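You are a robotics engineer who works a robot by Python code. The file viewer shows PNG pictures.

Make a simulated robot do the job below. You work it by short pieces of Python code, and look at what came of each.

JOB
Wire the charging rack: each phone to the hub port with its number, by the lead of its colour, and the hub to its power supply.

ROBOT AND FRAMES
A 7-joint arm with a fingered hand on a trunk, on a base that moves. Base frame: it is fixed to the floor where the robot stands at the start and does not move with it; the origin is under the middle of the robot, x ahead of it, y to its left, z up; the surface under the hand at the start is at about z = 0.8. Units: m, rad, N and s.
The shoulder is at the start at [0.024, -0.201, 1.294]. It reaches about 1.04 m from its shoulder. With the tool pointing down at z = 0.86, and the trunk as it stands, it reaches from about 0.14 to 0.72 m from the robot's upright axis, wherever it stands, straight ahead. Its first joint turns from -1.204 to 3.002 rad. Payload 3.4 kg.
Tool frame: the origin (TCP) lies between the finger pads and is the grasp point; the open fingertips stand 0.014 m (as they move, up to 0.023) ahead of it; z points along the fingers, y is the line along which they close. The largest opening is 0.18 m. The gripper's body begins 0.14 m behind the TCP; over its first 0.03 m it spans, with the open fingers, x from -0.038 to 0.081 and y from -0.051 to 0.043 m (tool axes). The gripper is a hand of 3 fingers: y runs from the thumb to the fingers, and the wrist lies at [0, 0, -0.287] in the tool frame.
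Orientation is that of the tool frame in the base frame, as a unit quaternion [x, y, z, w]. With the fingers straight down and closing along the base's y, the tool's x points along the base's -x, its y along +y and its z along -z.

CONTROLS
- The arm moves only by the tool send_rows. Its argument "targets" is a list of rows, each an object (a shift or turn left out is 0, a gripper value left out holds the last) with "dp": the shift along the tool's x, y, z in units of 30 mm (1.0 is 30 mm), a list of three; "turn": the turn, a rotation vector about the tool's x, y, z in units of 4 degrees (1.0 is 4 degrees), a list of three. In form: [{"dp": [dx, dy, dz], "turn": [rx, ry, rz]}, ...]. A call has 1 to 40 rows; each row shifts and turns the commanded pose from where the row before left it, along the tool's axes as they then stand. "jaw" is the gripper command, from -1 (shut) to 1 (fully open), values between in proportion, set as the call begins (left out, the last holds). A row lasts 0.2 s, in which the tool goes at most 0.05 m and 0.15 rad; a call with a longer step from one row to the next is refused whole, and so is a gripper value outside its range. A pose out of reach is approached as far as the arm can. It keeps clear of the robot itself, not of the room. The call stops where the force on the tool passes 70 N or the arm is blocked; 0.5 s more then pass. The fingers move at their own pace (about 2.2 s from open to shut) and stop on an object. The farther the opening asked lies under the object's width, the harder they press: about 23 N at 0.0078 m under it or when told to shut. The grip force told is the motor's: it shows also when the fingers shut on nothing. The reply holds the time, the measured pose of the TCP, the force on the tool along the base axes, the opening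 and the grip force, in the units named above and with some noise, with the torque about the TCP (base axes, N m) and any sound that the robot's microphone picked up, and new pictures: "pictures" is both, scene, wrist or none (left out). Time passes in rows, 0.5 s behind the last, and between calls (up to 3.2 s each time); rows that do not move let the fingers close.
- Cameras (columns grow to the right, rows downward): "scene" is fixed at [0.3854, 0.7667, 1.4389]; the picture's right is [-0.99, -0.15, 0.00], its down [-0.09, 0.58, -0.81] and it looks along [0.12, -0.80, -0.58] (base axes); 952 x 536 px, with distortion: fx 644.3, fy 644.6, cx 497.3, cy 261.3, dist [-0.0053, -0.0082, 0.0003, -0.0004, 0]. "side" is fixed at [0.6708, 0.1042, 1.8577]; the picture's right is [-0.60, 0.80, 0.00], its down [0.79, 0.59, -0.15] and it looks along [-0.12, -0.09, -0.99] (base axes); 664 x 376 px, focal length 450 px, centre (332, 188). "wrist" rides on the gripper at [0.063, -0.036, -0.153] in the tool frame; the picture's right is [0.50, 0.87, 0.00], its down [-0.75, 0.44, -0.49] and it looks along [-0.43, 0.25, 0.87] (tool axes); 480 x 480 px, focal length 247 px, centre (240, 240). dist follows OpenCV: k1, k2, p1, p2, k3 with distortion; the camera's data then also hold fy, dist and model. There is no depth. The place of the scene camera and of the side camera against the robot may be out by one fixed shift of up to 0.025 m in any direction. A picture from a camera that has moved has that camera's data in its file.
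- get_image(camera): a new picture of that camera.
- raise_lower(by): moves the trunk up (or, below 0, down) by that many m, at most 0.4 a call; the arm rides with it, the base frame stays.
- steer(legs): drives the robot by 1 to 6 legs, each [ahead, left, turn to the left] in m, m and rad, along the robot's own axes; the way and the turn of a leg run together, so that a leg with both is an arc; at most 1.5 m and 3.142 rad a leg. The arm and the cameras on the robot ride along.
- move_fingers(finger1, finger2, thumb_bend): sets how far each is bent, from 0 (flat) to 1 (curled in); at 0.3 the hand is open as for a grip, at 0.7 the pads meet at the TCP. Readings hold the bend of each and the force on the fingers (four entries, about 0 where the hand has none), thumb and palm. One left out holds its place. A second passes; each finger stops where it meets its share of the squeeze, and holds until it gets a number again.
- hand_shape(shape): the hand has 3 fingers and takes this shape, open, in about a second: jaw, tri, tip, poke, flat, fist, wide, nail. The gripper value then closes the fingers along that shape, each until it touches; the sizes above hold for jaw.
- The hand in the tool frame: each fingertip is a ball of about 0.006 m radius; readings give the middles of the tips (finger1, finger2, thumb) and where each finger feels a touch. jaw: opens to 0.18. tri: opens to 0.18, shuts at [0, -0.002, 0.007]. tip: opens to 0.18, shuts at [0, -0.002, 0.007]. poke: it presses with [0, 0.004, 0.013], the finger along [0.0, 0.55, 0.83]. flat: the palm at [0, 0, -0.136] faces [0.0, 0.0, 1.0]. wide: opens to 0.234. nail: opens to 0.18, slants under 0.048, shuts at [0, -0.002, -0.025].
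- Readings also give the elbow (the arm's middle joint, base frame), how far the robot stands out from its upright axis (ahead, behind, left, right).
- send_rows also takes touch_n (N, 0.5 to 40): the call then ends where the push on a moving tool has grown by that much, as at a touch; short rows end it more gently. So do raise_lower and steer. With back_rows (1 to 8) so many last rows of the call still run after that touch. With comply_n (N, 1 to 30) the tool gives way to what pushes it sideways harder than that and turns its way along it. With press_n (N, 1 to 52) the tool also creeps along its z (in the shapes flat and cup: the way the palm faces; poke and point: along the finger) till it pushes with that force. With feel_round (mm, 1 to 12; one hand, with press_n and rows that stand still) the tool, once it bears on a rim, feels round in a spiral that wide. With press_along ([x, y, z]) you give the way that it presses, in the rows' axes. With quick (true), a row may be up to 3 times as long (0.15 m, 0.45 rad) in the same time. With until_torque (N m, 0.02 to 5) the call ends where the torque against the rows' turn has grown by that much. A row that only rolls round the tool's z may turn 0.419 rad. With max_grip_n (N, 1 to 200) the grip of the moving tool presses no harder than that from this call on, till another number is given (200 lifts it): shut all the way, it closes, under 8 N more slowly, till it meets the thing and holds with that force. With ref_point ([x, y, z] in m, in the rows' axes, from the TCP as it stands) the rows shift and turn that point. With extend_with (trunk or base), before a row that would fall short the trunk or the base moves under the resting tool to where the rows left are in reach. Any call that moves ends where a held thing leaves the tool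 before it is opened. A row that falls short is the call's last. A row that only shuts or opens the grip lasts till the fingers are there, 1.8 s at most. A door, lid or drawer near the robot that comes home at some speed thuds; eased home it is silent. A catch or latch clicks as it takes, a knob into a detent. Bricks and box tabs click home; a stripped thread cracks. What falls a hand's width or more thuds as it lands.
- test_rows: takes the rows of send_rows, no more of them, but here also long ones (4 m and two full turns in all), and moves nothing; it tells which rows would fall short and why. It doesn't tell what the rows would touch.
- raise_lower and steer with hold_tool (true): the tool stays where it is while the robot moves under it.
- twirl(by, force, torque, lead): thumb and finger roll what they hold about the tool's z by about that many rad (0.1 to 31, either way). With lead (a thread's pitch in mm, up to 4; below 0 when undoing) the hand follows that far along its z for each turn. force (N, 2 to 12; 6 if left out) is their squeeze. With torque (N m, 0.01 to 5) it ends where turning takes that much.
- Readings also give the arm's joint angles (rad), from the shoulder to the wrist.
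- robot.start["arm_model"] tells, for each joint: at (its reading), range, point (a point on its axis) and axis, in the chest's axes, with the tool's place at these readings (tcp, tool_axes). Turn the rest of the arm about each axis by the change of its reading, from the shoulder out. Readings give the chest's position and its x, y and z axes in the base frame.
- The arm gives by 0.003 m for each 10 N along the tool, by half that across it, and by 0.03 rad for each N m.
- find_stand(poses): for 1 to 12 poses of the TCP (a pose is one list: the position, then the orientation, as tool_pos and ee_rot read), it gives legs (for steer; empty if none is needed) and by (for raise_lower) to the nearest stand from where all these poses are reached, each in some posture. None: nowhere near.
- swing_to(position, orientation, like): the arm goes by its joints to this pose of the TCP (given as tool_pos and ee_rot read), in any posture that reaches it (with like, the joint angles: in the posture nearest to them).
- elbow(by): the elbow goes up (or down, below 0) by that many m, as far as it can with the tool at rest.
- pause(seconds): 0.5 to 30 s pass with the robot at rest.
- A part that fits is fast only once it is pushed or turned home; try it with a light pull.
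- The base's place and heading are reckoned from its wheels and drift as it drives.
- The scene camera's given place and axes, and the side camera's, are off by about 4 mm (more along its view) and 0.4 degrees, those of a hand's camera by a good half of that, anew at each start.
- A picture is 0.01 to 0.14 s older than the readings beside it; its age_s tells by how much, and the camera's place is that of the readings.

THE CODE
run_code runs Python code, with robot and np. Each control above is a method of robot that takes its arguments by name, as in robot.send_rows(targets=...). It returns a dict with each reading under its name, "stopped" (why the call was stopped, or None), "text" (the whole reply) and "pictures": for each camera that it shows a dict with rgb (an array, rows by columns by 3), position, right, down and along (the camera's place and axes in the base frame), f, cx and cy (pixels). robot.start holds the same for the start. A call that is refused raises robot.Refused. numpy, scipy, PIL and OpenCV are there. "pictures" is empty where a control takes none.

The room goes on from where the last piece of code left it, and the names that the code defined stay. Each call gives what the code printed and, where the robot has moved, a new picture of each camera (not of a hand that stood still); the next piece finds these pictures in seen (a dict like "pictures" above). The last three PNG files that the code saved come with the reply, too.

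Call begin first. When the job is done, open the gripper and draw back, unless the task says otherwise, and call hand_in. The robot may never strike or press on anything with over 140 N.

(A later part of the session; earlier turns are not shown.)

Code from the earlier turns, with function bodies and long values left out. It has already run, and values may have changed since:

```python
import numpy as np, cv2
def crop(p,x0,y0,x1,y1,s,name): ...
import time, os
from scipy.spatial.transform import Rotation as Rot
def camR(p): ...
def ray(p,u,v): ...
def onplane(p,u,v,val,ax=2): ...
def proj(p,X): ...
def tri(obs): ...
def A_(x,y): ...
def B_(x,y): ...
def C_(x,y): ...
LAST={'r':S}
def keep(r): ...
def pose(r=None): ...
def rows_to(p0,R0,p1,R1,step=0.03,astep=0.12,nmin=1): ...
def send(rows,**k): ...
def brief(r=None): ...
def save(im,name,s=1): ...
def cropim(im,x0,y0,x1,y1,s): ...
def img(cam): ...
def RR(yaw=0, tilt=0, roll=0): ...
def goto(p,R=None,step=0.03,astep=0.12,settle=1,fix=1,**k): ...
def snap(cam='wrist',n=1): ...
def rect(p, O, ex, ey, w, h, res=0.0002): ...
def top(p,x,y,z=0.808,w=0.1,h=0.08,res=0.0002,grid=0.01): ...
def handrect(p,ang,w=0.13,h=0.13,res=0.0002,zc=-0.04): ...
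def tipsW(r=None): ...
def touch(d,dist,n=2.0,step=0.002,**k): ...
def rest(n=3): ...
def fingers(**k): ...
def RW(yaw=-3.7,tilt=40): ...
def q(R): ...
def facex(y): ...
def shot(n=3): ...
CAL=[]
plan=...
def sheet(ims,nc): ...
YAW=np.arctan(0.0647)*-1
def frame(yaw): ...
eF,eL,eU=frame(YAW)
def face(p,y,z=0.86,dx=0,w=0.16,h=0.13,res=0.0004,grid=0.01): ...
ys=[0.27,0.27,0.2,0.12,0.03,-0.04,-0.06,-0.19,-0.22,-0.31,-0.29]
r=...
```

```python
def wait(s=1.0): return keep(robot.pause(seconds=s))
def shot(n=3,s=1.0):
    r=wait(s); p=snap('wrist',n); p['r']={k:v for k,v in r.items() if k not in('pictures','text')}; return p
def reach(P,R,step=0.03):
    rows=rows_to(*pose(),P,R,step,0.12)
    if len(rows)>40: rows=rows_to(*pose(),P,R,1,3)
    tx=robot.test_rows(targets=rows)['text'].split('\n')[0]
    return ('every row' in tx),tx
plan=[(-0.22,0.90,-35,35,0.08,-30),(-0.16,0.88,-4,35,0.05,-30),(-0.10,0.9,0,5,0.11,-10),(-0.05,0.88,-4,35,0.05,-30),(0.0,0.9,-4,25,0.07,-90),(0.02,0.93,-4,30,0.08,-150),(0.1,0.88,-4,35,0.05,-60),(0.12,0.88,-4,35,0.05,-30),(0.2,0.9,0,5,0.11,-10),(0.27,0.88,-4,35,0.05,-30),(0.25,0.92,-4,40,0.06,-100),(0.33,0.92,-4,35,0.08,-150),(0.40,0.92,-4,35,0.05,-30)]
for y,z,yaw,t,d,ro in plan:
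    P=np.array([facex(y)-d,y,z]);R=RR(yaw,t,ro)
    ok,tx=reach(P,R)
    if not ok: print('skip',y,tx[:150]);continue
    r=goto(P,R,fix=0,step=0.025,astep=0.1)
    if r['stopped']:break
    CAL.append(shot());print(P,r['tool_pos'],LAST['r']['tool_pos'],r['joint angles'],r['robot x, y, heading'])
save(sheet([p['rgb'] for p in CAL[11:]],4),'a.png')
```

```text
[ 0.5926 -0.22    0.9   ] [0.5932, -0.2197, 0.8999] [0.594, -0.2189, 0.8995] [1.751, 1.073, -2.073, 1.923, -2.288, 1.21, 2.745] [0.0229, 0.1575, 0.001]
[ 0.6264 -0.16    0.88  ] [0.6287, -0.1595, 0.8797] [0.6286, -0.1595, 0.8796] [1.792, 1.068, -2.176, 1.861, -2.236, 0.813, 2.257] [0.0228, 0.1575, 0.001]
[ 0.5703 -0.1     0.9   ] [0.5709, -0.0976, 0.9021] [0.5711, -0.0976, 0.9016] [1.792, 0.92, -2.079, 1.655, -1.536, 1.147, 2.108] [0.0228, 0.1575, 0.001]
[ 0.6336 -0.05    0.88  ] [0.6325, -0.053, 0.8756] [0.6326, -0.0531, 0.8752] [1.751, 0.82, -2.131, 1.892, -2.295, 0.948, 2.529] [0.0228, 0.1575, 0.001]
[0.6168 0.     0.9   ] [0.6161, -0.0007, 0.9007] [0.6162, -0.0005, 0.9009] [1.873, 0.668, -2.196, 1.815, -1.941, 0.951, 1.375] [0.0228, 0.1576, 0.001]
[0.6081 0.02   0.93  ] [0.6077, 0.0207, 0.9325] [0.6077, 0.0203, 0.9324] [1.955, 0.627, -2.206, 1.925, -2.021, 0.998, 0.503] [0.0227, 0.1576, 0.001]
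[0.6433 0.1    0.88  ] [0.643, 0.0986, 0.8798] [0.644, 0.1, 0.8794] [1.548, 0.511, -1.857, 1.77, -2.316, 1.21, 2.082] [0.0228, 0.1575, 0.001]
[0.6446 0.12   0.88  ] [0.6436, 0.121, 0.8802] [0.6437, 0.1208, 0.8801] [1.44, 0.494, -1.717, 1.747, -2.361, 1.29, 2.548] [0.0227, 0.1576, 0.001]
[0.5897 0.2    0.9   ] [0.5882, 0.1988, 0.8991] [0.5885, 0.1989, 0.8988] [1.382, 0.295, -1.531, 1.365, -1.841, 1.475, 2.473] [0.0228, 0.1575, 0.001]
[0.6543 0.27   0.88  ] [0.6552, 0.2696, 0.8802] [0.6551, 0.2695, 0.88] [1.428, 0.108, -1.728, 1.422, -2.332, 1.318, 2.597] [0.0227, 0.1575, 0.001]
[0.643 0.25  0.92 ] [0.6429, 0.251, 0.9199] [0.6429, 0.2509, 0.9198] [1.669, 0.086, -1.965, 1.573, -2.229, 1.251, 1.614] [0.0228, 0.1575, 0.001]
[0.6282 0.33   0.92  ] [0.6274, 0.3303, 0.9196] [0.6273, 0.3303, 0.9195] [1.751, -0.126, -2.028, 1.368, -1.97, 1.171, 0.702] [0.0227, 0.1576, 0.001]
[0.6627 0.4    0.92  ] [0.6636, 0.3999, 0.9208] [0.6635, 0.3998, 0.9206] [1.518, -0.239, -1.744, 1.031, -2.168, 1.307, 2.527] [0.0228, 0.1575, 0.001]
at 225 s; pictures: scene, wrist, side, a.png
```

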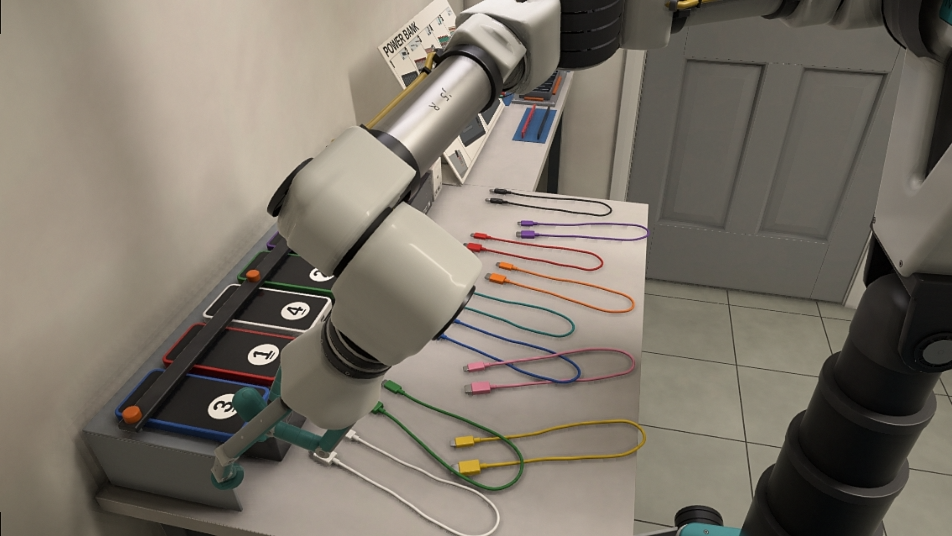

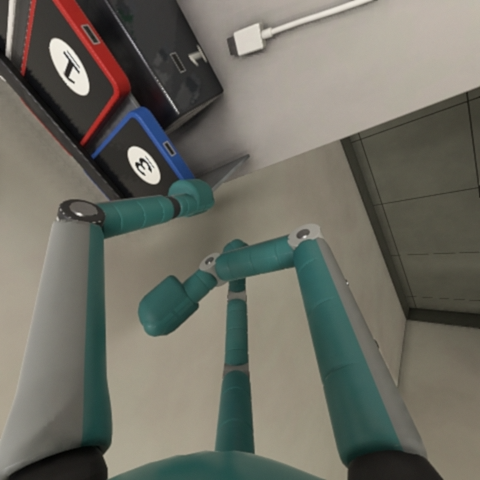

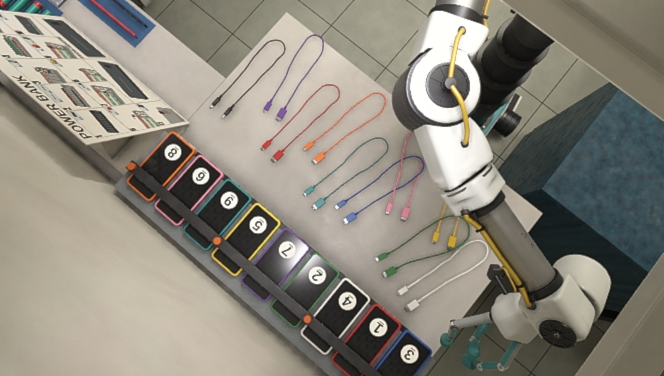

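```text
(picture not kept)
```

```python
from scipy import ndimage as ndi, optimize as opt
stack=np.array([p['rgb'] for p in CAL]).astype(float)
mask=np.zeros((480,480),np.uint8)
for poly in [[(0,480),(0,440),(52,205),(75,195),(165,192),(175,176),(205,176),(218,195),(212,216),(107,242),(115,480)],
 [(110,480),(150,455),(213,448),(222,290),(200,305),(165,340),(140,335),(135,300),(170,268),(205,250),(230,236),(285,233),(310,220),(326,232),(385,350),(425,450),(450,480),(345,480),(340,445),(292,272),(252,280),(258,448),(330,462)]]:
    cv2.fillPoly(mask,[np.array(poly)],1)
PH=['blue','red','white','green','purple','yellow','teal','pink','orange']
NUM=dict(blue=3,red=1,white=4,green=2,purple=7,yellow=5,teal=9,pink=6,orange=8)
FE={}
for i in range(1,10): y=0.2865-0.0597*(i-1); FE['h%d'%i]=np.array([facex(y)+0.004,y,0.837])
FE['dcin']=np.array([facex(-0.245)+0.004,-0.245,0.837]);FE['dcout']=np.array([facex(-0.316)+0.004,-0.316,0.837])
for i,c in enumerate(PH):
    y=0.337-0.0797*i; FE['p'+c]=np.array([facex(y)+0.002,y,0.896]); FE['L'+c]=np.array([facex(y)+0.037,y-0.002,0.902])
def gray(im): return im.astype(np.float32).mean(2)
def portT(kind,res):
    s=8;r=res/s
    W,H={'h':(0.019,0.011),'p':(0.015,0.008),'dcin':(0.012,0.012),'dcout':(0.012,0.012)}[kind]
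    nx,ny=int(W/res)|1,int(H/res)|1
    a=(np.arange(nx*s)-(nx*s-1)/2)*r;b=(np.arange(ny*s)-(ny*s-1)/2)*r;A,B=np.meshgrid(a,b)
    return A,B,nx,ny
def findfe(p,name,X,rng=0.007,res=0.0002):
    if name[0]=='L':
        im=gray(rect(p,X,-eL,-eF,0.056,0.056,res)); b=(im>0.5*(np.percentile(im[90:190,90:190],80)+45)).astype(np.uint8)
        b=ndi.binary_fill_holes(cv2.morphologyEx(b,cv2.MORPH_CLOSE,np.ones((9,9),np.uint8)));lab,n=ndi.label(b);l=lab[140,140]
        if l==0: return None
        m=(lab==l);c=max(cv2.findContours(m.astype(np.uint8),cv2.RETR_EXTERNAL,cv2.CHAIN_APPROX_NONE)[0],key=len)[:,0].astype(float)
        if len(c)<50: return None
        sol=np.linalg.lstsq(np.c_[2*c,np.ones(len(c))],(c**2).sum(1),rcond=None)[0];d=np.linalg.norm(c-sol[:2],axis=1)
        if d.std()>1.5: return None
        return X-eL*(sol[0]-139.5)*res-eF*(sol[1]-139.5)*res,1-d.std()/10,d.mean()*res
    kind=name if name.startswith('dc') else name[0]
    A,B,nx,ny=portT(kind,res)
    big=rect(p,X,-eL,-eU,(nx+2*int(rng/res))*res,(ny+2*int(rng/res))*res,res)
    g=gray(big)
    if kind=='h': T=np.where((abs(A)<0.0072)&(abs(B)<0.0034),np.where((abs(A)<0.0063)&(abs(B)<0.0025),-0.2,1.),0)
    elif kind=='dcin': r_=np.hypot(A,B);T=np.where(r_<0.0038,np.where(r_<0.003,-0.2,1.),0)
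    elif kind=='dcout': T=np.where(np.hypot(A,B)<0.003,-1.,0)
    else:
        g=big.astype(np.float32).mean(2);bg=np.percentile(g[g.shape[0]//2-15:g.shape[0]//2+15],60)
        T=np.where((abs(A)<0.0055)&(abs(B)<0.0026),np.where((abs(A)<0.0045)&(abs(B)<0.0016),40.,150.),bg)
    T=cv2.GaussianBlur(cv2.resize(T.astype(np.float32),(nx,ny),interpolation=cv2.INTER_AREA),(0,0),0.0006/res,borderType=cv2.BORDER_REPLICATE)
    c=cv2.matchTemplate(g,T,cv2.TM_CCOEFF_NORMED);j,i=np.unravel_index(c.argmax(),c.shape)
    if not(0<i<c.shape[1]-1 and 0<j<c.shape[0]-1): return None
    di=0.5*(c[j,i-1]-c[j,i+1])/(c[j,i-1]-2*c[j,i]+c[j,i+1]);dj=0.5*(c[j-1,i]-c[j+1,i])/(c[j-1,i]-2*c[j,i]+c[j+1,i])
    return X-eL*(i+di-(c.shape[1]-1)/2)*res-eU*(j+dj-(c.shape[0]-1)/2)*res,c[j,i],0
MD=np.zeros(6)
def corr(p,md=None):
    md=MD if md is None else md
    R=camR(p);U,_,Vt=np.linalg.svd(R);R=U@Vt
    q=dict(p);q['position']=p['position']+R@md[:3];R2=R@Rot.from_rotvec(md[3:6]).as_matrix()
    q['right'],q['down'],q['along']=R2.T
    return q
def observe(views,rng=0.007,use_mask=True):
    OB=[]
    for k,p0 in enumerate(views):
        p=corr(p0)
        for n,X in FE.items():
            if (X-p['position'])@p['along']<0.05 or np.linalg.norm(X-p['position'])>0.36: continue
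            h=0.017 if n[0]=='L' else 0.008;e2=eF if n[0]=='L' else eU*0.6
            uv=proj(p,np.array([X,X+h*eL,X-h*eL,X+h*e2,X-h*e2]))
            if uv.min()<3 or uv.max()>476 or (use_mask and mask[uv[:,1].astype(int),uv[:,0].astype(int)].any()): continue
            d=(X-p['position']);d/=np.linalg.norm(d)
            if abs(d@(eU if n[0]=='L' else eF))<0.3: continue
            o=findfe(p,n,X,rng)
            if o is not None and o[1]>0.75: OB.append((k,n,proj(p,o[0]),o[1]))
    return OB
def bundle(views,OB):
    global MD
    names=sorted({o[1] for o in OB});ix={n:i for i,n in enumerate(names)}
    def res(x):
        ps=[corr(p,x[:6]) for p in views];X=x[6:].reshape(-1,3)
        return np.r_[np.concatenate([proj(ps[k],X[ix[n]])-uv for k,n,uv,s in OB]),(x[6:]-x0[6:])*20]
    x0=np.r_[MD,np.concatenate([FE[n] for n in names])]
    s=opt.least_squares(res,x0,loss='soft_l1',f_scale=0.4,x_scale=0.001)
    MD=s.x[:6];r=s.fun[:2*len(OB)].reshape(-1,2)
    for n in names: FE[n]=s.x[6:].reshape(-1,3)[ix[n]]
    return r
V=CAL[1:]
for it in range(2):
    OB=observe(V,0.007 if it==0 else 0.003);r=bundle(V,OB);print(len(OB),MD,np.median(abs(r)),r.std())
for k in range(len(V)):
    m=[i for i,o in enumerate(OB) if o[0]==k]
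    if m: print(k,len(m),r[m].mean(0),r[m].std(0))
for n,X in FE.items(): print(n,X,sum(o[1]==n for o in OB),np.array([X@eF,X@eL]))
```

```text
114 [ 0.0025  0.0003 -0.0005 -0.0066  0.0016 -0.0003] 0.3281339454160843 0.6377029667891794
119 [ 0.0024  0.0003 -0.0004 -0.0063  0.002   0.0002] 0.3192395619394546 0.614620297962867
0 3 [-0.4676  0.2104] [0.123  0.1111]
1 4 [-0.8672  0.4182] [0.4434 0.3972]
2 3 [-0.1461 -0.1122] [0.0658 0.2627]
3 10 [-0.2259  0.697 ] [0.3137 0.2181]
4 5 [0.2336 0.5426] [0.2799 0.4975]
5 4 [ 1.2857 -0.2695] [0.2801 0.1646]
6 7 [0.2192 0.1653] [0.4125 0.5414]
7 7 [ 0.3526 -0.8712] [0.3247 0.5659]
8 6 [-0.0782 -0.2134] [0.2958 0.1664]
9 3 [-0.0189  0.831 ] [0.4818 0.2558]
10 3 [ 1.0449 -0.7109] [0.4194 0.7166]
11 5 [-0.2263  1.1888] [0.2348 0.9226]
12 3 [-0.7777 -0.18  ] [1.0127 0.0875]
13 7 [-0.0447  0.5689] [0.2337 0.471 ]
14 5 [-0.0187 -0.3262] [0.1635 0.1669]
15 7 [-0.1625  0.3152] [0.1968 0.428 ]
16 6 [-0.7612 -0.2787] [0.254  0.1809]
17 6 [-0.0088 -0.2574] [0.1727 0.2683]
18 5 [ 0.0301 -0.4124] [0.0435 0.2424]
19 4 [ 0.8982 -0.4562] [0.2765 0.421 ]
20 5 [0.1037 0.3158] [0.2422 0.1462]
21 6 [ 0.1013 -0.0936] [0.1364 0.1555]
22 5 [ 0.9178 -0.1074] [0.4788 0.2046]
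h1 [0.7015 0.2883 0.8401] 5 [0.6814 0.333 ]
h2 [0.7039 0.2294 0.8356] 2 [0.6876 0.2744]
h3 [0.6957 0.169  0.8386] 7 [0.6833 0.2135]
h4 [0.6919 0.1092 0.8388] 4 [0.6834 0.1537]
h5 [0.6883 0.05   0.8396] 6 [0.6837 0.0943]
h6 [ 0.6857 -0.0097  0.8392] 9 [0.6849 0.0345]
h7 [ 0.6818 -0.07    0.8395] 5 [ 0.6849 -0.0258]
h8 [ 0.6769 -0.1304  0.8405] 3 [ 0.6839 -0.0865]
h9 [ 0.674  -0.1898  0.8404] 3 [ 0.6849 -0.1459]
dcin [ 0.6737 -0.2426  0.8384] 6 [ 0.688  -0.1986]
dcout [ 0.6698 -0.3154  0.8378] 2 [ 0.6888 -0.2715]
pblue [0.7032 0.3378 0.8985] 5 [0.6799 0.3825]
Lblue [0.7367 0.3358 0.9062] 2 [0.7135 0.3827]
pred [0.6994 0.2586 0.8976] 8 [0.6813 0.3032]
Lred [0.7347 0.2567 0.9037] 6 [0.7166 0.3036]
pwhite [0.6954 0.1789 0.8975] 6 [0.6824 0.2234]
Lwhite [0.7304 0.1769 0.9035] 3 [0.7175 0.2237]
pgreen [0.691  0.0996 0.897 ] 5 [0.6832 0.144 ]
Lgreen [0.7277 0.0983 0.9013] 1 [0.7199 0.145 ]
ppurple [0.6862 0.0202 0.8973] 7 [0.6834 0.0645]
Lpurple [0.7223 0.0181 0.9027] 4 [0.7196 0.0647]
pyellow [ 0.6823 -0.06    0.8971] 6 [ 0.6848 -0.0158]
Lyellow [ 0.7177 -0.0617  0.9032] 4 [ 0.7202 -0.0153]
pteal [ 0.6789 -0.1414  0.8964] 4 [ 0.6866 -0.0972]
Lteal [ 0.7149 -0.1431  0.9021] 1 [ 0.7226 -0.0966]
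ppink [ 0.6746 -0.2208  0.8967] 3 [ 0.6874 -0.1768]
Lpink [ 0.7095 -0.2229  0.902 ] 0 [ 0.7224 -0.1766]
porange [ 0.6634 -0.2991  0.8993] 2 [ 0.6813 -0.2556]
Lorange [ 0.7044 -0.3026  0.902 ] 0 [ 0.7224 -0.2565]
at 225 s; pictures: none, as the robot has not moved
```

```python
def model(x):
    yaw,fh,lh,zh,ph,fp,lp,zp,pp,fl,zl,ldi,ldo,fdo=x[:14];F,L,U=frame(yaw);D={}
    for i in range(1,10): D['h%d'%i]=F*fh+L*(lh-ph*(i-1))+U*zh
    D['dcin']=F*fh+L*ldi+U*zh;D['dcout']=F*(fh+fdo)+L*ldo+U*zh
    for i,c in enumerate(PH):
        df,dl=x[14+2*i:16+2*i]
        D['p'+c]=F*(fp+df)+L*(lp-pp*i+dl)+U*zp;D['L'+c]=F*(fl+df)+L*(lp-pp*i+dl)+U*zl
    return D
def shift(p,e):
    q=dict(p);q['position']=p['position']+e[:3];R=Rot.from_rotvec(e[3:]).as_matrix()@camR(p);q['right'],q['down'],q['along']=R.T;return q
xm=np.r_[YAW,0.684,0.333,0.839,0.06,0.683,0.383,0.897,0.08,0.719,0.903,-0.199,-0.271,0,np.zeros(18)]
def bundle2(V,OB,xm):
    nv=len(V);by=[[o for o in OB if o[0]==k] for k in range(nv)]
    def res(x):
        D=model(x[6:38]);out=[]
        for k in range(nv):
            if not by[k]: continue
            p=shift(corr(V[k],x[:6]),x[38+6*k:44+6*k])
            out.append(((np.atleast_2d(proj(p,np.array([D[o[1]] for o in by[k]])))-np.array([o[2] for o in by[k]]))/0.15).ravel())
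        e=x[38:].reshape(-1,6)
        return np.r_[np.concatenate(out),(e[:,:3]/0.0005).ravel(),(e[:,3:]/0.0015).ravel(),x[19:38]/0.0005,x[:3]/0.0025,x[3:6]/0.005]
    s=opt.least_squares(res,np.r_[MD,xm,np.zeros(6*nv)],loss='soft_l1',f_scale=2,x_scale=0.001,max_nfev=30)
    cov=np.linalg.inv(s.jac.T@s.jac)
    return s.x,s.fun[:2*len(OB)]*0.15,np.sqrt(np.diag(cov))
for it in range(2):
    x,r,sg=bundle2(V,OB,xm);MD=x[:6];xm=x[6:38];FE.update(model(xm));YAW=xm[0];eF,eL,eU=frame(YAW)
    print(len(OB),np.median(abs(r)),r.std())
    if it==0: OB=observe(V,0.003)
print('MD',MD,sg[:6]);print('xm',xm[:14],np.degrees(YAW));print(sg[6:20]);print(xm[14:]*1000);print(x[38:].reshape(-1,6)*1000)
for n,X in FE.items():
    if n[0]!='L':print(n,X)
```

```text
119 0.028741210759022806 0.04405610102050684
121 0.029037226399509564 0.04505483362997369
MD [ 0.003   0.0016 -0.0006 -0.0001  0.0005  0.002 ] [0.0003 0.0004 0.0006 0.0007 0.0008 0.0007]
xm [-0.0563  0.6846  0.3275  0.839   0.06    0.6845  0.3775  0.897   0.08    0.7198  0.9033 -0.2044 -0.2774  0.    ] -3.2257905400696343
[0.0007 0.0004 0.0005 0.0006 0.     0.0005 0.0006 0.0006 0.0001 0.0005 0.0006 0.0006 0.0007 0.0002]
[ 0.012  -0.0331  0.0165  0.0168 -0.0165  0.0011 -0.0022  0.0162  0.0049  0.0429  0.0489 -0.0038  0.0579 -0.0605 -0.0212  0.02   -0.1007  0.0003]
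[[-0.2193  0.1801  0.4059 -0.1888 -0.092   0.6475]
 [ 0.4664  0.0867  0.5402 -0.7351 -1.2912  0.2889]
 [ 0.1093 -0.2992  0.1101  0.0344 -0.661  -0.482 ]
 [ 0.6511  0.0132  0.3614 -0.3033 -1.9121  0.0434]
 [-0.6499 -0.0769  0.497   0.2975 -0.0488 -0.2388]
 [-0.4594 -0.1827 -0.4552 -0.8898  1.3942  0.0532]
 [ 0.0592  0.0534  0.1128 -0.0029  0.0882  0.2036]
 [-0.3131 -0.5358 -0.6317 -0.1636  0.6869 -0.6019]
 [-0.1482 -0.2364  0.0526 -0.1815  0.0245 -1.1318]
 [-0.0409  0.6074  0.6857  1.6132 -1.1783  1.0706]
 [ 0.1391  0.5273 -1.2355  0.8275  1.4495  0.7348]
 [ 1.6399  1.0741 -0.1763 -0.3935 -0.2435  0.6545]
 [-0.5327 -0.4278  1.0576 -0.867  -0.3186 -0.6112]
 [ 0.3792  0.5654  0.1099  0.2556 -0.373  -0.1641]
 [ 0.0687 -0.5269  0.1751 -0.8609  0.2223  0.0753]
 [-0.3805 -0.0537 -0.6979  0.1725  0.553  -1.7833]
 [ 0.2712 -0.9038  0.3987 -0.37   -0.8019 -0.6836]
 [-0.2818 -0.964  -0.0145  0.316   0.5422 -0.1455]
 [ 0.1605 -0.2024 -0.1765 -0.0973  0.233  -0.9324]
 [-0.5555 -0.0266 -0.3757 -0.8485  1.2241  0.6428]
 [ 0.2051  0.1977 -0.4254  0.2202 -0.3688  1.2043]
 [ 0.2958  0.4279 -0.2084  0.9825 -0.5358  0.8041]
 [-0.2145  0.792  -0.2556  0.8385  0.6651  1.2531]]
h1 [0.7019 0.2884 0.839 ]
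h2 [0.6986 0.2285 0.839 ]
h3 [0.6952 0.1686 0.839 ]
h4 [0.6918 0.1088 0.839 ]
h5 [0.6884 0.0489 0.839 ]
h6 [ 0.6851 -0.011   0.839 ]
h7 [ 0.6817 -0.0709  0.839 ]
h8 [ 0.6783 -0.1308  0.839 ]
h9 [ 0.6749 -0.1907  0.839 ]
dcin [ 0.672  -0.2426  0.839 ]
dcout [ 0.6679 -0.3155  0.839 ]
pblue [0.7047 0.3383 0.897 ]
pred [0.7002 0.2586 0.897 ]
pwhite [0.6957 0.1787 0.897 ]
pgreen [0.6912 0.0989 0.897 ]
ppurple [0.6867 0.0191 0.897 ]
pyellow [ 0.6822 -0.0608  0.897 ]
pteal [ 0.6777 -0.1407  0.897 ]
ppink [ 0.6732 -0.2205  0.897 ]
porange [ 0.6686 -0.3004  0.897 ]
at 225 s; pictures: none, as the robot has not moved
```

```python
VF=[shift(corr(V[k]),x[38+6*k:44+6*k]) for k in range(len(V))]
DIM={'A':dict(L=0.024,W=0.016,H=0.008,Ls=0.009,ws=0.012,hs=0.0045,Lr=0.008,rr=0.0025,e=0.0008),
     'C':dict(L=0.021,W=0.011,H=0.0065,Ls=0.0065,ws=0.0083,hs=0.0026,Lr=0.008,rr=0.0025,e=0.0008),
     'B':dict(L=0.024,W=0.009,H=0.009,Ls=0.0095,ws=0.0055,hs=0.0055,Lr=0.008,rr=0.0025,e=0.0015,round=True)}
SG=np.array([[a,b,c] for a in(-1,1) for b in(-1,1) for c in(-1,1)],float)
def boxparts(c,h,e,camL):
    c=np.array(c);h=np.array(h);k=0.707*e
    pts=np.vstack([c+SG*(h-e+e*np.array(v)) for v in([1,0,0],[0,1,0],[0,0,1],[.707,.707,0],[.707,0,.707],[0,.707,.707])])
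    out=[pts]
    for ax in range(3):
        s=np.sign(camL[ax]-c[ax]);m=SG[:,ax]==s;v=np.full(3,0.6);v[ax]=1
        out.append(c+SG[m]*(h-e+e*v) if abs(camL[ax]-c[ax])>h[ax] else None)
    return out
TH=np.linspace(0,2*np.pi,16,endpoint=False)
def cyl(xs,rs): return np.vstack([np.c_[np.full(16,a),r*np.cos(TH),r*np.sin(TH)] for a,r in zip(xs,rs)])
def parts(d,camL):
    L=d['L']
    rel=[cyl([-L,-L-d['Lr']],[d['rr']]*2),cyl([-L-d['Lr'],-L-d['Lr']-0.01],[0.00175]*2)][::-1]
    if d.get('round'):
        r=d['W']/2;e=d['e'];body=[cyl([0,-e,-L+e,-L],[r-e*.7,r,r,r-e*.7])];sh=[cyl([0,d['Ls']-0.001,d['Ls']],[d['ws']/2,d['ws']/2,d['ws']/2-0.0007])]
    else:
        body=boxparts([-L/2,0,0],[L/2,d['W']/2,d['H']/2],d['e'],camL);sh=boxparts([d['Ls']/2,0,0],[d['Ls']/2,d['ws']/2,d['hs']/2],0.0006,camL)
    if camL[0]>0: return rel+body+sh
    if camL[0]<-L: return sh+body+rel
    return sh+rel+body
def render(p,d,P,R,roi,blur=0.9,ss=6):
    x0,y0,x1,y1=roi;w,h=x1-x0,y1-y0
    lab=np.zeros((h*ss,w*ss),np.uint8);pr=parts(d,R.inv().apply(p['position']-P))
    for i,pts in enumerate(pr):
        if pts is None: continue
        uv=(proj(p,P+R.apply(pts))-[x0,y0]+0.5)*ss-0.5
        hull=cv2.convexHull(np.round(uv*16).astype(np.int32));cv2.fillConvexPoly(lab,hull,i+1,cv2.LINE_8,4)
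    return np.stack([cv2.GaussianBlur(cv2.resize((lab==i).astype(np.float32),(w,h),interpolation=cv2.INTER_AREA),(0,0),blur,borderType=cv2.BORDER_REPLICATE) for i in range(len(pr)+1)],-1)
class View:
    def __init__(s,p,d,P,R,occ=None,margin=4,blur=0.9,xmin=None):
        s.p=p;s.blur=blur
        xm_=-d['L']-d['Lr'] if xmin is None else xmin
        pts=np.array([[a,b*d['W']/2,c*d['H']/2] for a in(xm_,0) for b in(-1,1) for c in(-1,1)]+[[d['Ls'],b*d['ws']/2,c*d['hs']/2] for b in(-1,1) for c in(-1,1)])
        uv=proj(p,P+R.apply(pts));H,W=p['rgb'].shape[:2]
        x0,y0=np.maximum(np.floor(uv.min(0)).astype(int)-margin-2,0);x1,y1=np.minimum(np.ceil(uv.max(0)).astype(int)+margin+3,[W,H])
        s.roi=(x0,y0,x1,y1);m=np.zeros((y1-y0,x1-x0),np.uint8)
        cv2.fillConvexPoly(m,cv2.convexHull(np.round(uv-[x0,y0]).astype(np.int32)),1)
        m=cv2.dilate(m,cv2.getStructuringElement(cv2.MORPH_ELLIPSE,(2*margin+1,)*2))>0
        if occ is not None: m&=occ[y0:y1,x0:x1]==0
        s.m=m;s.I=p['rgb'][y0:y1,x0:x1][m].astype(float);yy,xx=np.nonzero(m);s.xx=(xx-xx.mean())/20;s.yy=(yy-yy.mean())/20;s.w=np.ones(len(xx))
    def res(s,d,P,R,full=False):
        a=render(s.p,d,P,R,s.roi,s.blur)[s.m];b=a[:,0]
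        A=np.c_[a,b*s.xx,b*s.yy,b*s.xx*s.yy,b*s.xx**2,b*s.yy**2]
        Aw=A*s.w[:,None];c=np.linalg.solve(Aw.T@Aw+1e-3*np.eye(A.shape[1]),Aw.T@(s.I*s.w[:,None]))
        r=A@c-s.I
        if full:
            im=np.zeros(s.m.shape+(3,),np.uint8);im[s.m]=np.clip(A@c,0,255);return im,r
        return (r*s.w[:,None]).ravel()
def gn(f,x0,steps,prior=None,its=8,rew=None):
    x=np.array(x0,float);steps=np.array(steps,float);lam=1e-3
    W=np.zeros(len(x)) if prior is None else 1/np.array(prior,float)
    for it in range(its):
        if rew and it>=2: rew(x)
        r=f(x);J=np.stack([(f(x+s)-f(x-s))/2 for s in np.diag(steps)],1)
        sig=max(np.sqrt(np.mean(r**2)),2)*4
        H=J.T@J/sig**2+np.diag((W*steps)**2);g=J.T@r/sig**2+W**2*steps*(x-x0)
        dx=-np.linalg.solve(H+1e-9*np.eye(len(x)),g)*steps
        cost=lambda y:(f(y)**2).sum()/sig**2+((W*(y-x0))**2).sum()
        cs=[(cost(x+a*dx),a) for a in(0,0.5,1,2)];a=min(cs)[1];x=x+a*dx
        if np.abs(a*dx/steps).max()<0.1 and it>=2: break
    return x,np.sqrt(np.diag(np.linalg.inv(H+1e-9*np.eye(len(x)))))*steps,np.sqrt(np.mean(f(x)**2))
def overlay(p,d,P,R,s=8,half=32,col=(255,255,0)):
    c=np.round(proj(p,P+R.apply([-0.008,0,0]))).astype(int);x0,y0=c-half
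    im=cropim(p['rgb'],x0,y0,x0+2*half,y0+2*half,s)
    for pts in parts(d,R.inv().apply(p['position']-P)):
        if pts is None: continue
        uv=(proj(p,P+R.apply(pts))-[x0,y0]+0.5)*s-0.5
        cv2.polylines(im,[cv2.convexHull(np.round(uv).astype(np.int32))],True,col,1,cv2.LINE_AA)
    return im
def Rz(a): return Rot.from_euler('z',a)
def usable(views,P,R,maxd=0.24,m=mask):
    out=[]
    for p in views:
        if (P-p['position'])@p['along']<0.05 or np.linalg.norm(P-p['position'])>maxd: continue
        uv=proj(p,P+R.apply([[0.012,0,0],[-0.03,0,0],[-0.012,0.012,0],[-0.012,-0.012,0]]))
        if uv.min()<6 or uv.max()>473 or m[uv[:,1].astype(int),uv[:,0].astype(int)].any(): continue
        out.append(p)
    return out
def fitdims(kind,P,yaw,keys):
    d=DIM[kind];vs=usable(VF,P,Rz(yaw));print(len(vs))
    for rep in range(2):
        Vs=[View(p,d,P,Rz(yaw),margin=6 if rep==0 else 4) for p in vs]
        ks=keys if rep else []
        def f(x):
            dd=dict(d);dd.update(zip(ks,x[4:]));return np.concatenate([v.res(dd,x[:3],Rz(x[3])) for v in Vs])
        x,sg,rms=gn(f,np.r_[P,yaw,[d[k] for k in ks]],[2e-4]*3+[0.015]+[2e-4]*len(ks))
        P,yaw=x[:3],x[3];d=dict(d);d.update(zip(ks,x[4:]))
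    print(P,np.degrees(yaw),{k:round(v*1000,2) for k,v in d.items()},rms)
    return d,[overlay(p,d,P,Rz(yaw),5) for p in vs[:5]]
t0=time.time();ks=['L','W','H','Ls','ws','hs','Lr','rr']
dA,o1=fitdims('A',np.array([0.592,0.070,0.805]),np.radians(-19),ks)
dC,o2=fitdims('C',np.array([0.579,0.036,0.804]),np.radians(-17),ks)
print(time.time()-t0);save(sheet(o1+o2,5),'a.png')
```

```text
3
[0.5924 0.077  0.8024] -19.81748604244844 {'L': np.float64(23.14), 'W': np.float64(15.57), 'H': np.float64(5.15), 'Ls': np.float64(9.39), 'ws': np.float64(13.02), 'hs': np.float64(3.36), 'Lr': np.float64(7.7), 'rr': np.float64(2.9), 'e': 0.8} 9.5362544033388
3
[0.5789 0.0413 0.8016] -19.34488049928003 {'L': np.float64(21.02), 'W': np.float64(11.25), 'H': np.float64(4.17), 'Ls': np.float64(5.24), 'ws': np.float64(9.39), 'hs': np.float64(3.5), 'Lr': np.float64(7.93), 'rr': np.float64(2.82), 'e': 0.8} 9.31674054364757
9.060055017471313
at 225 s; pictures: a.png
```

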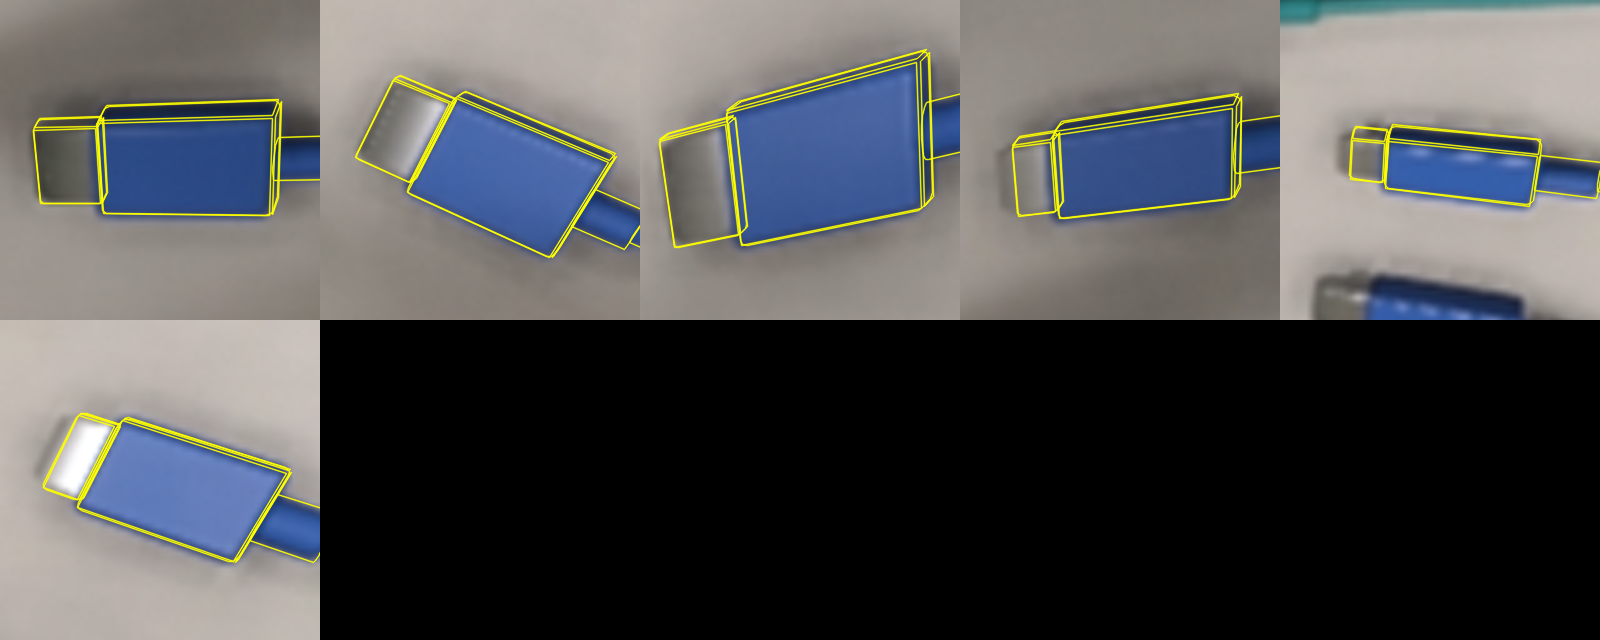

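```python
def _res(s,d,P,R,full=False):
    a=render(s.p,d,P,R,s.roi,s.blur);sh=(cv2.GaussianBlur(1-a[...,0],(0,0),3.0)*a[...,0])[s.m];a=a[s.m];b=a[:,0]
    cols=[a,b*s.xx,b*s.yy,b*s.xx*s.yy,b*s.xx**2,b*s.yy**2,sh,sh*s.xx,sh*s.yy]
    for i in np.argsort(-a[:,1:].sum(0))[:3]+1: cols+=[a[:,i]*s.xx,a[:,i]*s.yy]
    A=np.column_stack(cols)
    Aw=A*s.w[:,None];c=np.linalg.solve(Aw.T@Aw+1e-3*np.eye(A.shape[1]),Aw.T@(s.I*s.w[:,None]))
    r=A@c-s.I
    if full:
        im=np.zeros(s.m.shape+(3,),np.uint8);im[s.m]=np.clip(A@c,0,255);return im,r
    return (r*s.w[:,None]).ravel()
View.res=_res
usable.__defaults__=(0.33,mask)
t0=time.time()
dA,o1=fitdims('A',np.array([0.576,-0.147,0.804]),np.radians(-8),ks)
dC,o2=fitdims('C',np.array([0.561,-0.184,0.803]),np.radians(-8),ks)
print(time.time()-t0);save(sheet(o1+o2,5),'a.png')
s8=snap('scene',8);save(cropim(s8['rgb'],350,370,500,490,8),'b.png')
```

```text
7
[ 0.577  -0.1438  0.8021] -6.245964346424503 {'L': np.float64(22.96), 'W': np.float64(14.6), 'H': np.float64(6.94), 'Ls': np.float64(8.46), 'ws': np.float64(11.32), 'hs': np.float64(6.82), 'Lr': np.float64(8.82), 'rr': np.float64(2.76), 'e': 0.8} 7.7343876751298115
5
[ 0.568  -0.1804  0.8008] -6.125570743299353 {'L': np.float64(16.4), 'W': np.float64(11.25), 'H': np.float64(3.52), 'Ls': np.float64(5.27), 'ws': np.float64(10.82), 'hs': np.float64(3.29), 'Lr': np.float64(8.68), 'rr': np.float64(2.68), 'e': 0.8} 7.027198555780322
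22.568367958068848
at 225 s; pictures: a.png, b.png
```

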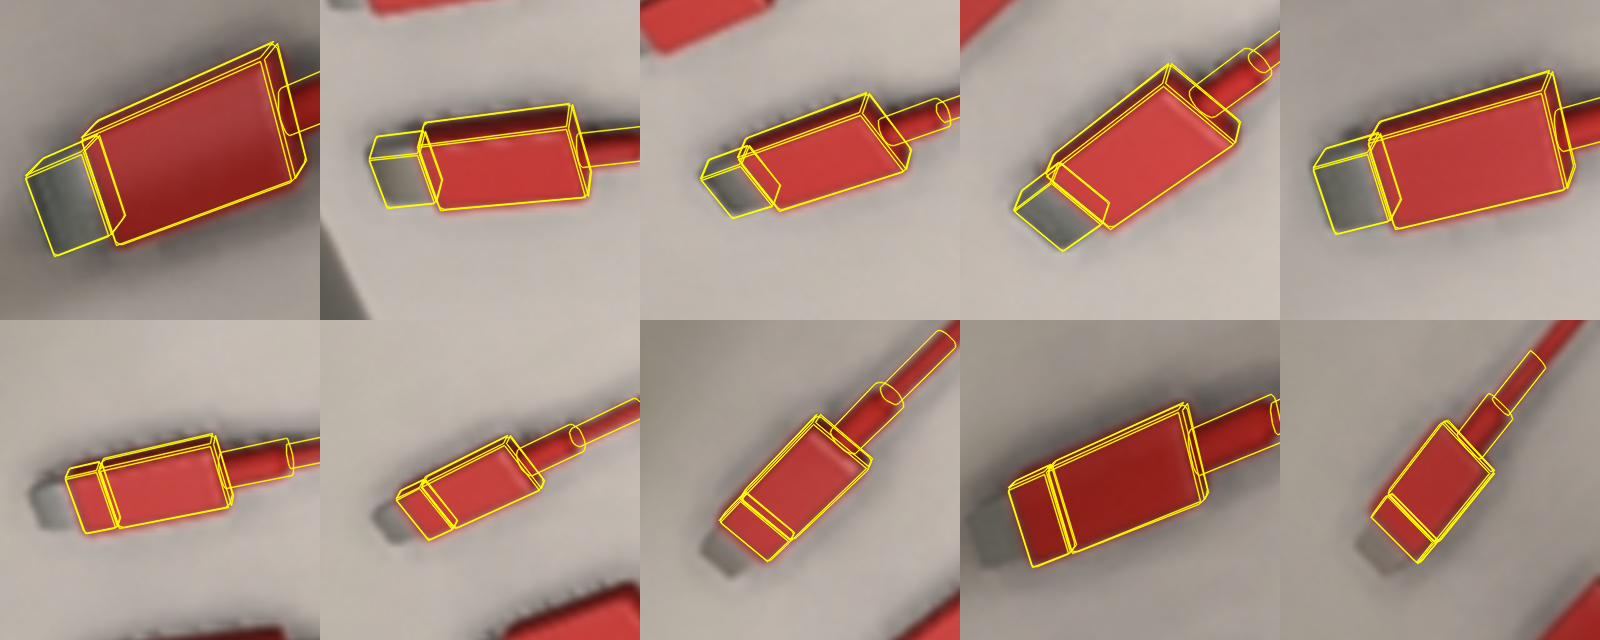

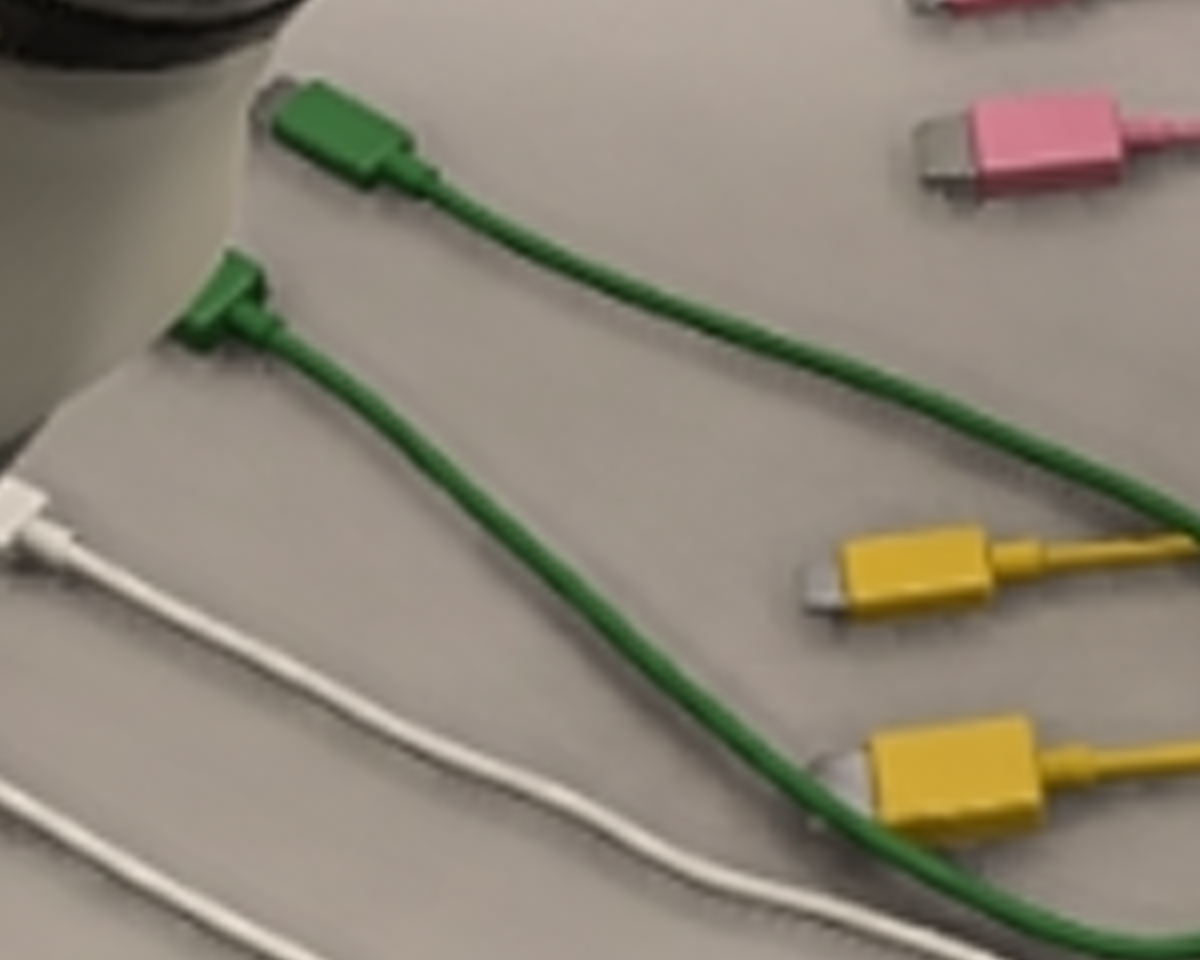

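```python
def bends(r): return dict(finger2=0.7-(r-0.0055)/0.235,thumb_bend=0.7-(r-0.0078)/0.22)
def rgap(g): return (g+0.012)/1.732
def pinchT(r): return np.array([-0.433*r,-0.25*r,0.0072])
def tcp_for(Pp,R,r): return np.array(Pp)-R.apply(pinchT(r))
def tips_mean(n=4):
    T=[]
    for i in range(n): r=wait(0.5);T.append(r['fingertips'])
    return np.mean(T,0)
goto(np.array([0.6,0.2,0.95]),RW(),fix=0)
fingers(**bends(0.016));print(fingers(**bends(0.016))['fingertips'])
for t in(50,40,30,20,8):
    R=RW(-3,t)
    goto(tcp_for([0.615,0.125,0.822],R,0.016),R,fix=0)
    r=touch([0,0,-1],0.022,n=2.5)
    tc=r.get('touch');P,Rm=pose();T=tips_mean(3);P,Rm=pose()
    print(t,r['stopped'] is not None,(P+Rm.apply(T))[1:,2],[None if c is None else Rm.apply(np.array(c)-T[i])*1000 for i,c in enumerate(tc or [])],r['finger forces'],T[1:].ravel())
    goto(P+[0,0,0.02],Rm,fix=0)
```

```text
[[-0.0386, -0.0221, -0.0698], [-0.0153, 0.0088, 0.0077], [-0.0001, -0.0161, 0.0066]]
50 True [0.8097 0.8085] [None, None, array([ 4.6373, -3.4643, -8.1866])] [0.0, 0.0, 0.0, 0.0, 2.4, 0.0] [-0.0161  0.0081  0.0068 -0.0003 -0.0156  0.0064]
STOPPED: stopped in row 1: the held thing left the tool; the commanded pose is now the measured one
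40 True [0.8085 0.8079] [None, None, array([ 3.7266, -3.9625, -8.3368])] [0.1, 0.1, 0.0, 0.1, 1.3, 0.1] [-0.0152  0.0084  0.0063 -0.0003 -0.0153  0.0063]
30 True [0.808 0.808] [None, None, array([ 1.1038, -3.3644, -7.618 ])] [0.0, 0.0, 0.0, 0.0, 2.3, 0.0] [-0.0143  0.0086  0.0074 -0.0001 -0.0155  0.0072]
20 True [0.8071 0.8076] [None, array([ 0.1905,  2.1128, -8.7737]), None] [0.1, 0.6, 0.0, 0.1, 0.1, 0.1] [-0.0145  0.0086  0.0072 -0.0004 -0.0158  0.0066]
8 True [0.8064 0.8057] [None, None, array([-2.3639, -2.2146, -6.7431])] [0.0, 0.0, 0.1, 0.0, 0.3, 0.0] [-0.0156  0.0091  0.0072  0.0004 -0.0153  0.0076]
at 258 s; pictures: scene, wrist, side
```

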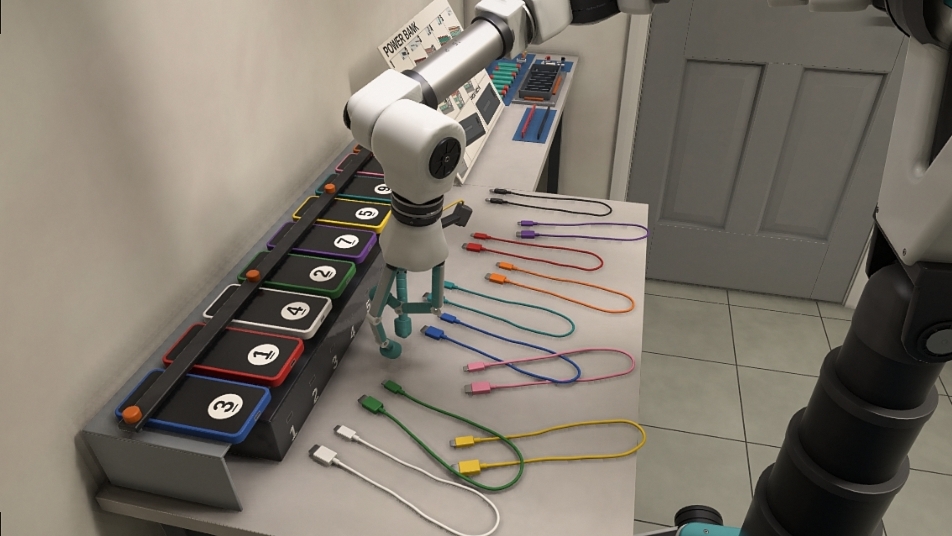

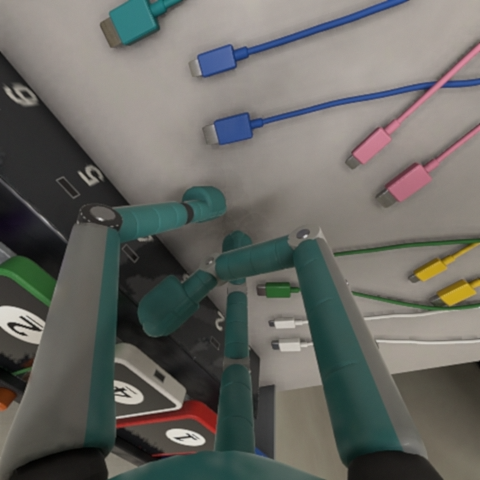

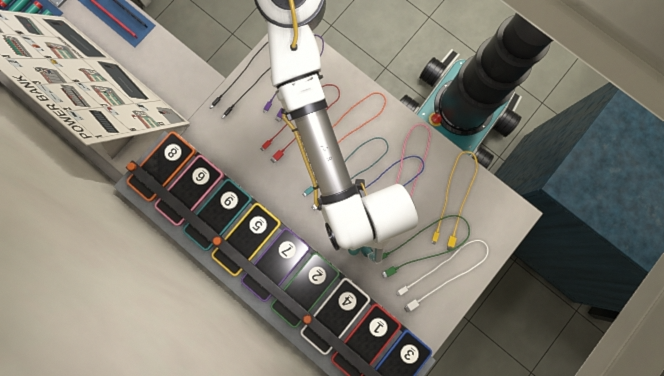

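```python
COL=dict(red=(195,55,55),green=(65,130,65),blue=(55,85,165),yellow=(225,185,55),pink=(240,150,175),purple=(120,75,160),orange=(235,130,65),teal=(55,140,135),white=None,black=None)
WB=np.array([1.0,0.965,0.93])
def chroma(I,col):
    u=np.array(COL[col])/WB;u=u-u.mean();u/=np.linalg.norm(u)
    return (I/WB)@u
def partkinds(d,camL):
    n=1 if d.get('round') else 4
    if camL[0]>0: return 'rr'+'b'*n+'s'*n
    if camL[0]<-d['L']: return 's'*n+'b'*n+'rr'
    return 's'*n+'rr'+'b'*n
def _res(s,d,P,R,full=False):
    a=render(s.p,d,P,R,s.roi,s.blur);sh=(cv2.GaussianBlur(1-a[...,0],(0,0),3.0)*a[...,0])[s.m];a=a[s.m];b=a[:,0]
    kd=np.array(list('g'+partkinds(d,R.inv().apply(s.p['position']-P))))
    bd=a[:,kd=='b'].sum(1);shl=a[:,kd=='s'].sum(1);rl=a[:,kd=='r'].sum(1)
    def solve(A,y,pen):
        Aw=A*s.w[:,None];c=np.linalg.solve(Aw.T@Aw+np.diag(pen),Aw.T@(y*s.w));return A@c-y
    ab=a[:,kd=='b'];n=ab.shape[1]
    A=np.column_stack([b,b*s.xx,b*s.yy,sh,sh*s.xx,sh*s.yy,bd,shl,shl*s.xx,shl*s.yy,rl,ab])
    rl_=solve(A,s.I.mean(1),[1e-3]*11+[0.5]*n)
    if COL[s.col] is None: r=rl_;w=s.w
    else:
        rc=solve(np.column_stack([bd,rl,b+shl,ab]),chroma(s.I,s.col),[1e-3,1e-3,50]+[1.5]*n)
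        r=np.r_[rc,0.5*rl_];w=np.r_[s.w,s.w]
    if full: return r.reshape(-1,len(s.w))
    return r*w
View.res=_res
def mkview(p,col,d,P,R,**k):
    v=View(p,d,P,R,**k);v.col=col;return v
def coarse(p,col,kind,xy,yaw0=None,rad=0.02,dy=40,z=0.8):
    d=DIM[kind];res=0.0005
    im=rect(p,[xy[0],xy[1],z+d['H']*0.8],[1,0,0],[0,1,0],2*rad+0.07,2*rad+0.07,res).astype(float)
    if COL[col] is None:
        g=im.mean(2);g=(g-np.median(g))*(1 if col=='white' else -1);g=np.clip(g,0,None)
    else:
        g=chroma(im,col);c=im/WB;c-=c.mean(2,keepdims=True);g=np.clip(g-1.5*np.sqrt(np.maximum((c**2).sum(2)-g**2,0)),0,None)
    g=g.astype(np.float32);best=(-9,);n=141;a=(np.arange(n)-70)*res;X,Y=np.meshgrid(a,a)
    for yw in (np.arange(-180,180,4) if yaw0 is None else yaw0+np.arange(-dy,dy+1,4)):
        c,s_=np.cos(np.radians(yw)),np.sin(np.radians(yw));u=X*c+Y*s_;v=-X*s_+Y*c
        T=((abs(u)<d['L']/2)&(abs(v)<d['W']/2))|((u<0)&(u>-d['L']/2-0.01)&(abs(v)<0.0024));B=(u<d['L']/2+0.005)&(u>-d['L']/2-0.01)&(abs(v)<d['W']/2+0.004)&~T
        K=(T/T.sum()-B/B.sum()).astype(np.float32);cc=cv2.matchTemplate(g,K,cv2.TM_CCORR);j,i=np.unravel_index(cc.argmax(),cc.shape)
        if cc[j,i]>best[0]: best=(cc[j,i],xy[0]+(i-(cc.shape[1]-1)/2)*res+c*d['L']/2,xy[1]+(j-(cc.shape[0]-1)/2)*res+s_*d['L']/2,np.radians(yw))
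    return np.array([best[1],best[2],z+d['H']/2]),best[3]
def fitflat(p,col,kind,xy,yaw0=None,occ=None,z=0.799,**k):
    d=DIM[kind];P,yw=coarse(p,col,kind,xy,yaw0,z=z,**k);v=mkview(p,col,d,P,Rz(yw),occ=occ)
    x,sg,rms=gn(lambda x:v.res(d,np.r_[x[:2],P[2]],Rz(x[2])),np.r_[P[:2],yw],[2e-4,2e-4,0.015])
    return np.r_[x[:2],P[2]],x[2],rms
def fitdims(col,kind,P,yaw,keys):
    d=DIM[kind];vs=usable(VF,P,Rz(yaw));P,yaw,_=fitflat(vs[0],col,kind,P[:2]-[0.011,0],np.degrees(yaw))
    for rep in range(2):
        Vs=[mkview(p,col,d,P,Rz(yaw)) for p in vs];ks=keys if rep else []
        def f(x):
            dd=dict(d);dd.update(zip(ks,x[4:]));return np.concatenate([v.res(dd,x[:3],Rz(x[3])) for v in Vs])
        x,sg,rms=gn(f,np.r_[P,yaw,[d[k] for k in ks]],[2e-4]*3+[0.015]+[2e-4]*len(ks))
        P,yaw=x[:3],x[3];d=dict(d);d.update(zip(ks,x[4:]))
    print(len(vs),P,np.degrees(yaw),{k:round(float(v)*1000,2) for k,v in d.items()},rms)
    return d,[overlay(p,d,P,Rz(yaw),5) for p in vs[:5]]
ks=['L','W','H','Ls','ws','rr']
dA,o1=fitdims('red','A',np.array([0.576,-0.144,0.803]),np.radians(-6),ks)
dC,o2=fitdims('red','C',np.array([0.572,-0.18,0.803]),np.radians(-6),ks)
dA2,o3=fitdims('green','A',np.array([0.635,0.222,0.803]),np.radians(-25),ks)
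dC2,o4=fitdims('green','C',np.array([0.62,0.185,0.803]),np.radians(-25),ks)
save(sheet(o1+o2+o3+o4,5),'a.png')
```

```text
7 [ 0.5769 -0.1439  0.8035] -6.663499198072982 {'L': 23.23, 'W': 15.47, 'H': 5.28, 'Ls': 8.15, 'ws': 11.23, 'hs': 4.5, 'Lr': 8.0, 'rr': 2.6, 'e': 0.8} 4.758248328947473
6 [ 0.5726 -0.1815  0.8018] -6.973710726679236 {'L': 21.23, 'W': 11.32, 'H': 4.47, 'Ls': 5.95, 'ws': 7.8, 'hs': 2.6, 'Lr': 8.0, 'rr': 2.55, 'e': 0.8} 3.8580808333535916
5 [0.6375 0.2199 0.8027] -25.49570228277996 {'L': 23.25, 'W': 14.92, 'H': 6.56, 'Ls': 8.07, 'ws': 11.36, 'hs': 4.5, 'Lr': 8.0, 'rr': 2.68, 'e': 0.8} 2.806121632806912
5 [0.6204 0.1857 0.8023] -26.275931454183464 {'L': 21.12, 'W': 11.15, 'H': 4.67, 'Ls': 5.46, 'ws': 7.8, 'hs': 2.6, 'Lr': 8.0, 'rr': 2.62, 'e': 0.8} 2.56946503745007
at 258 s; pictures: a.png
```

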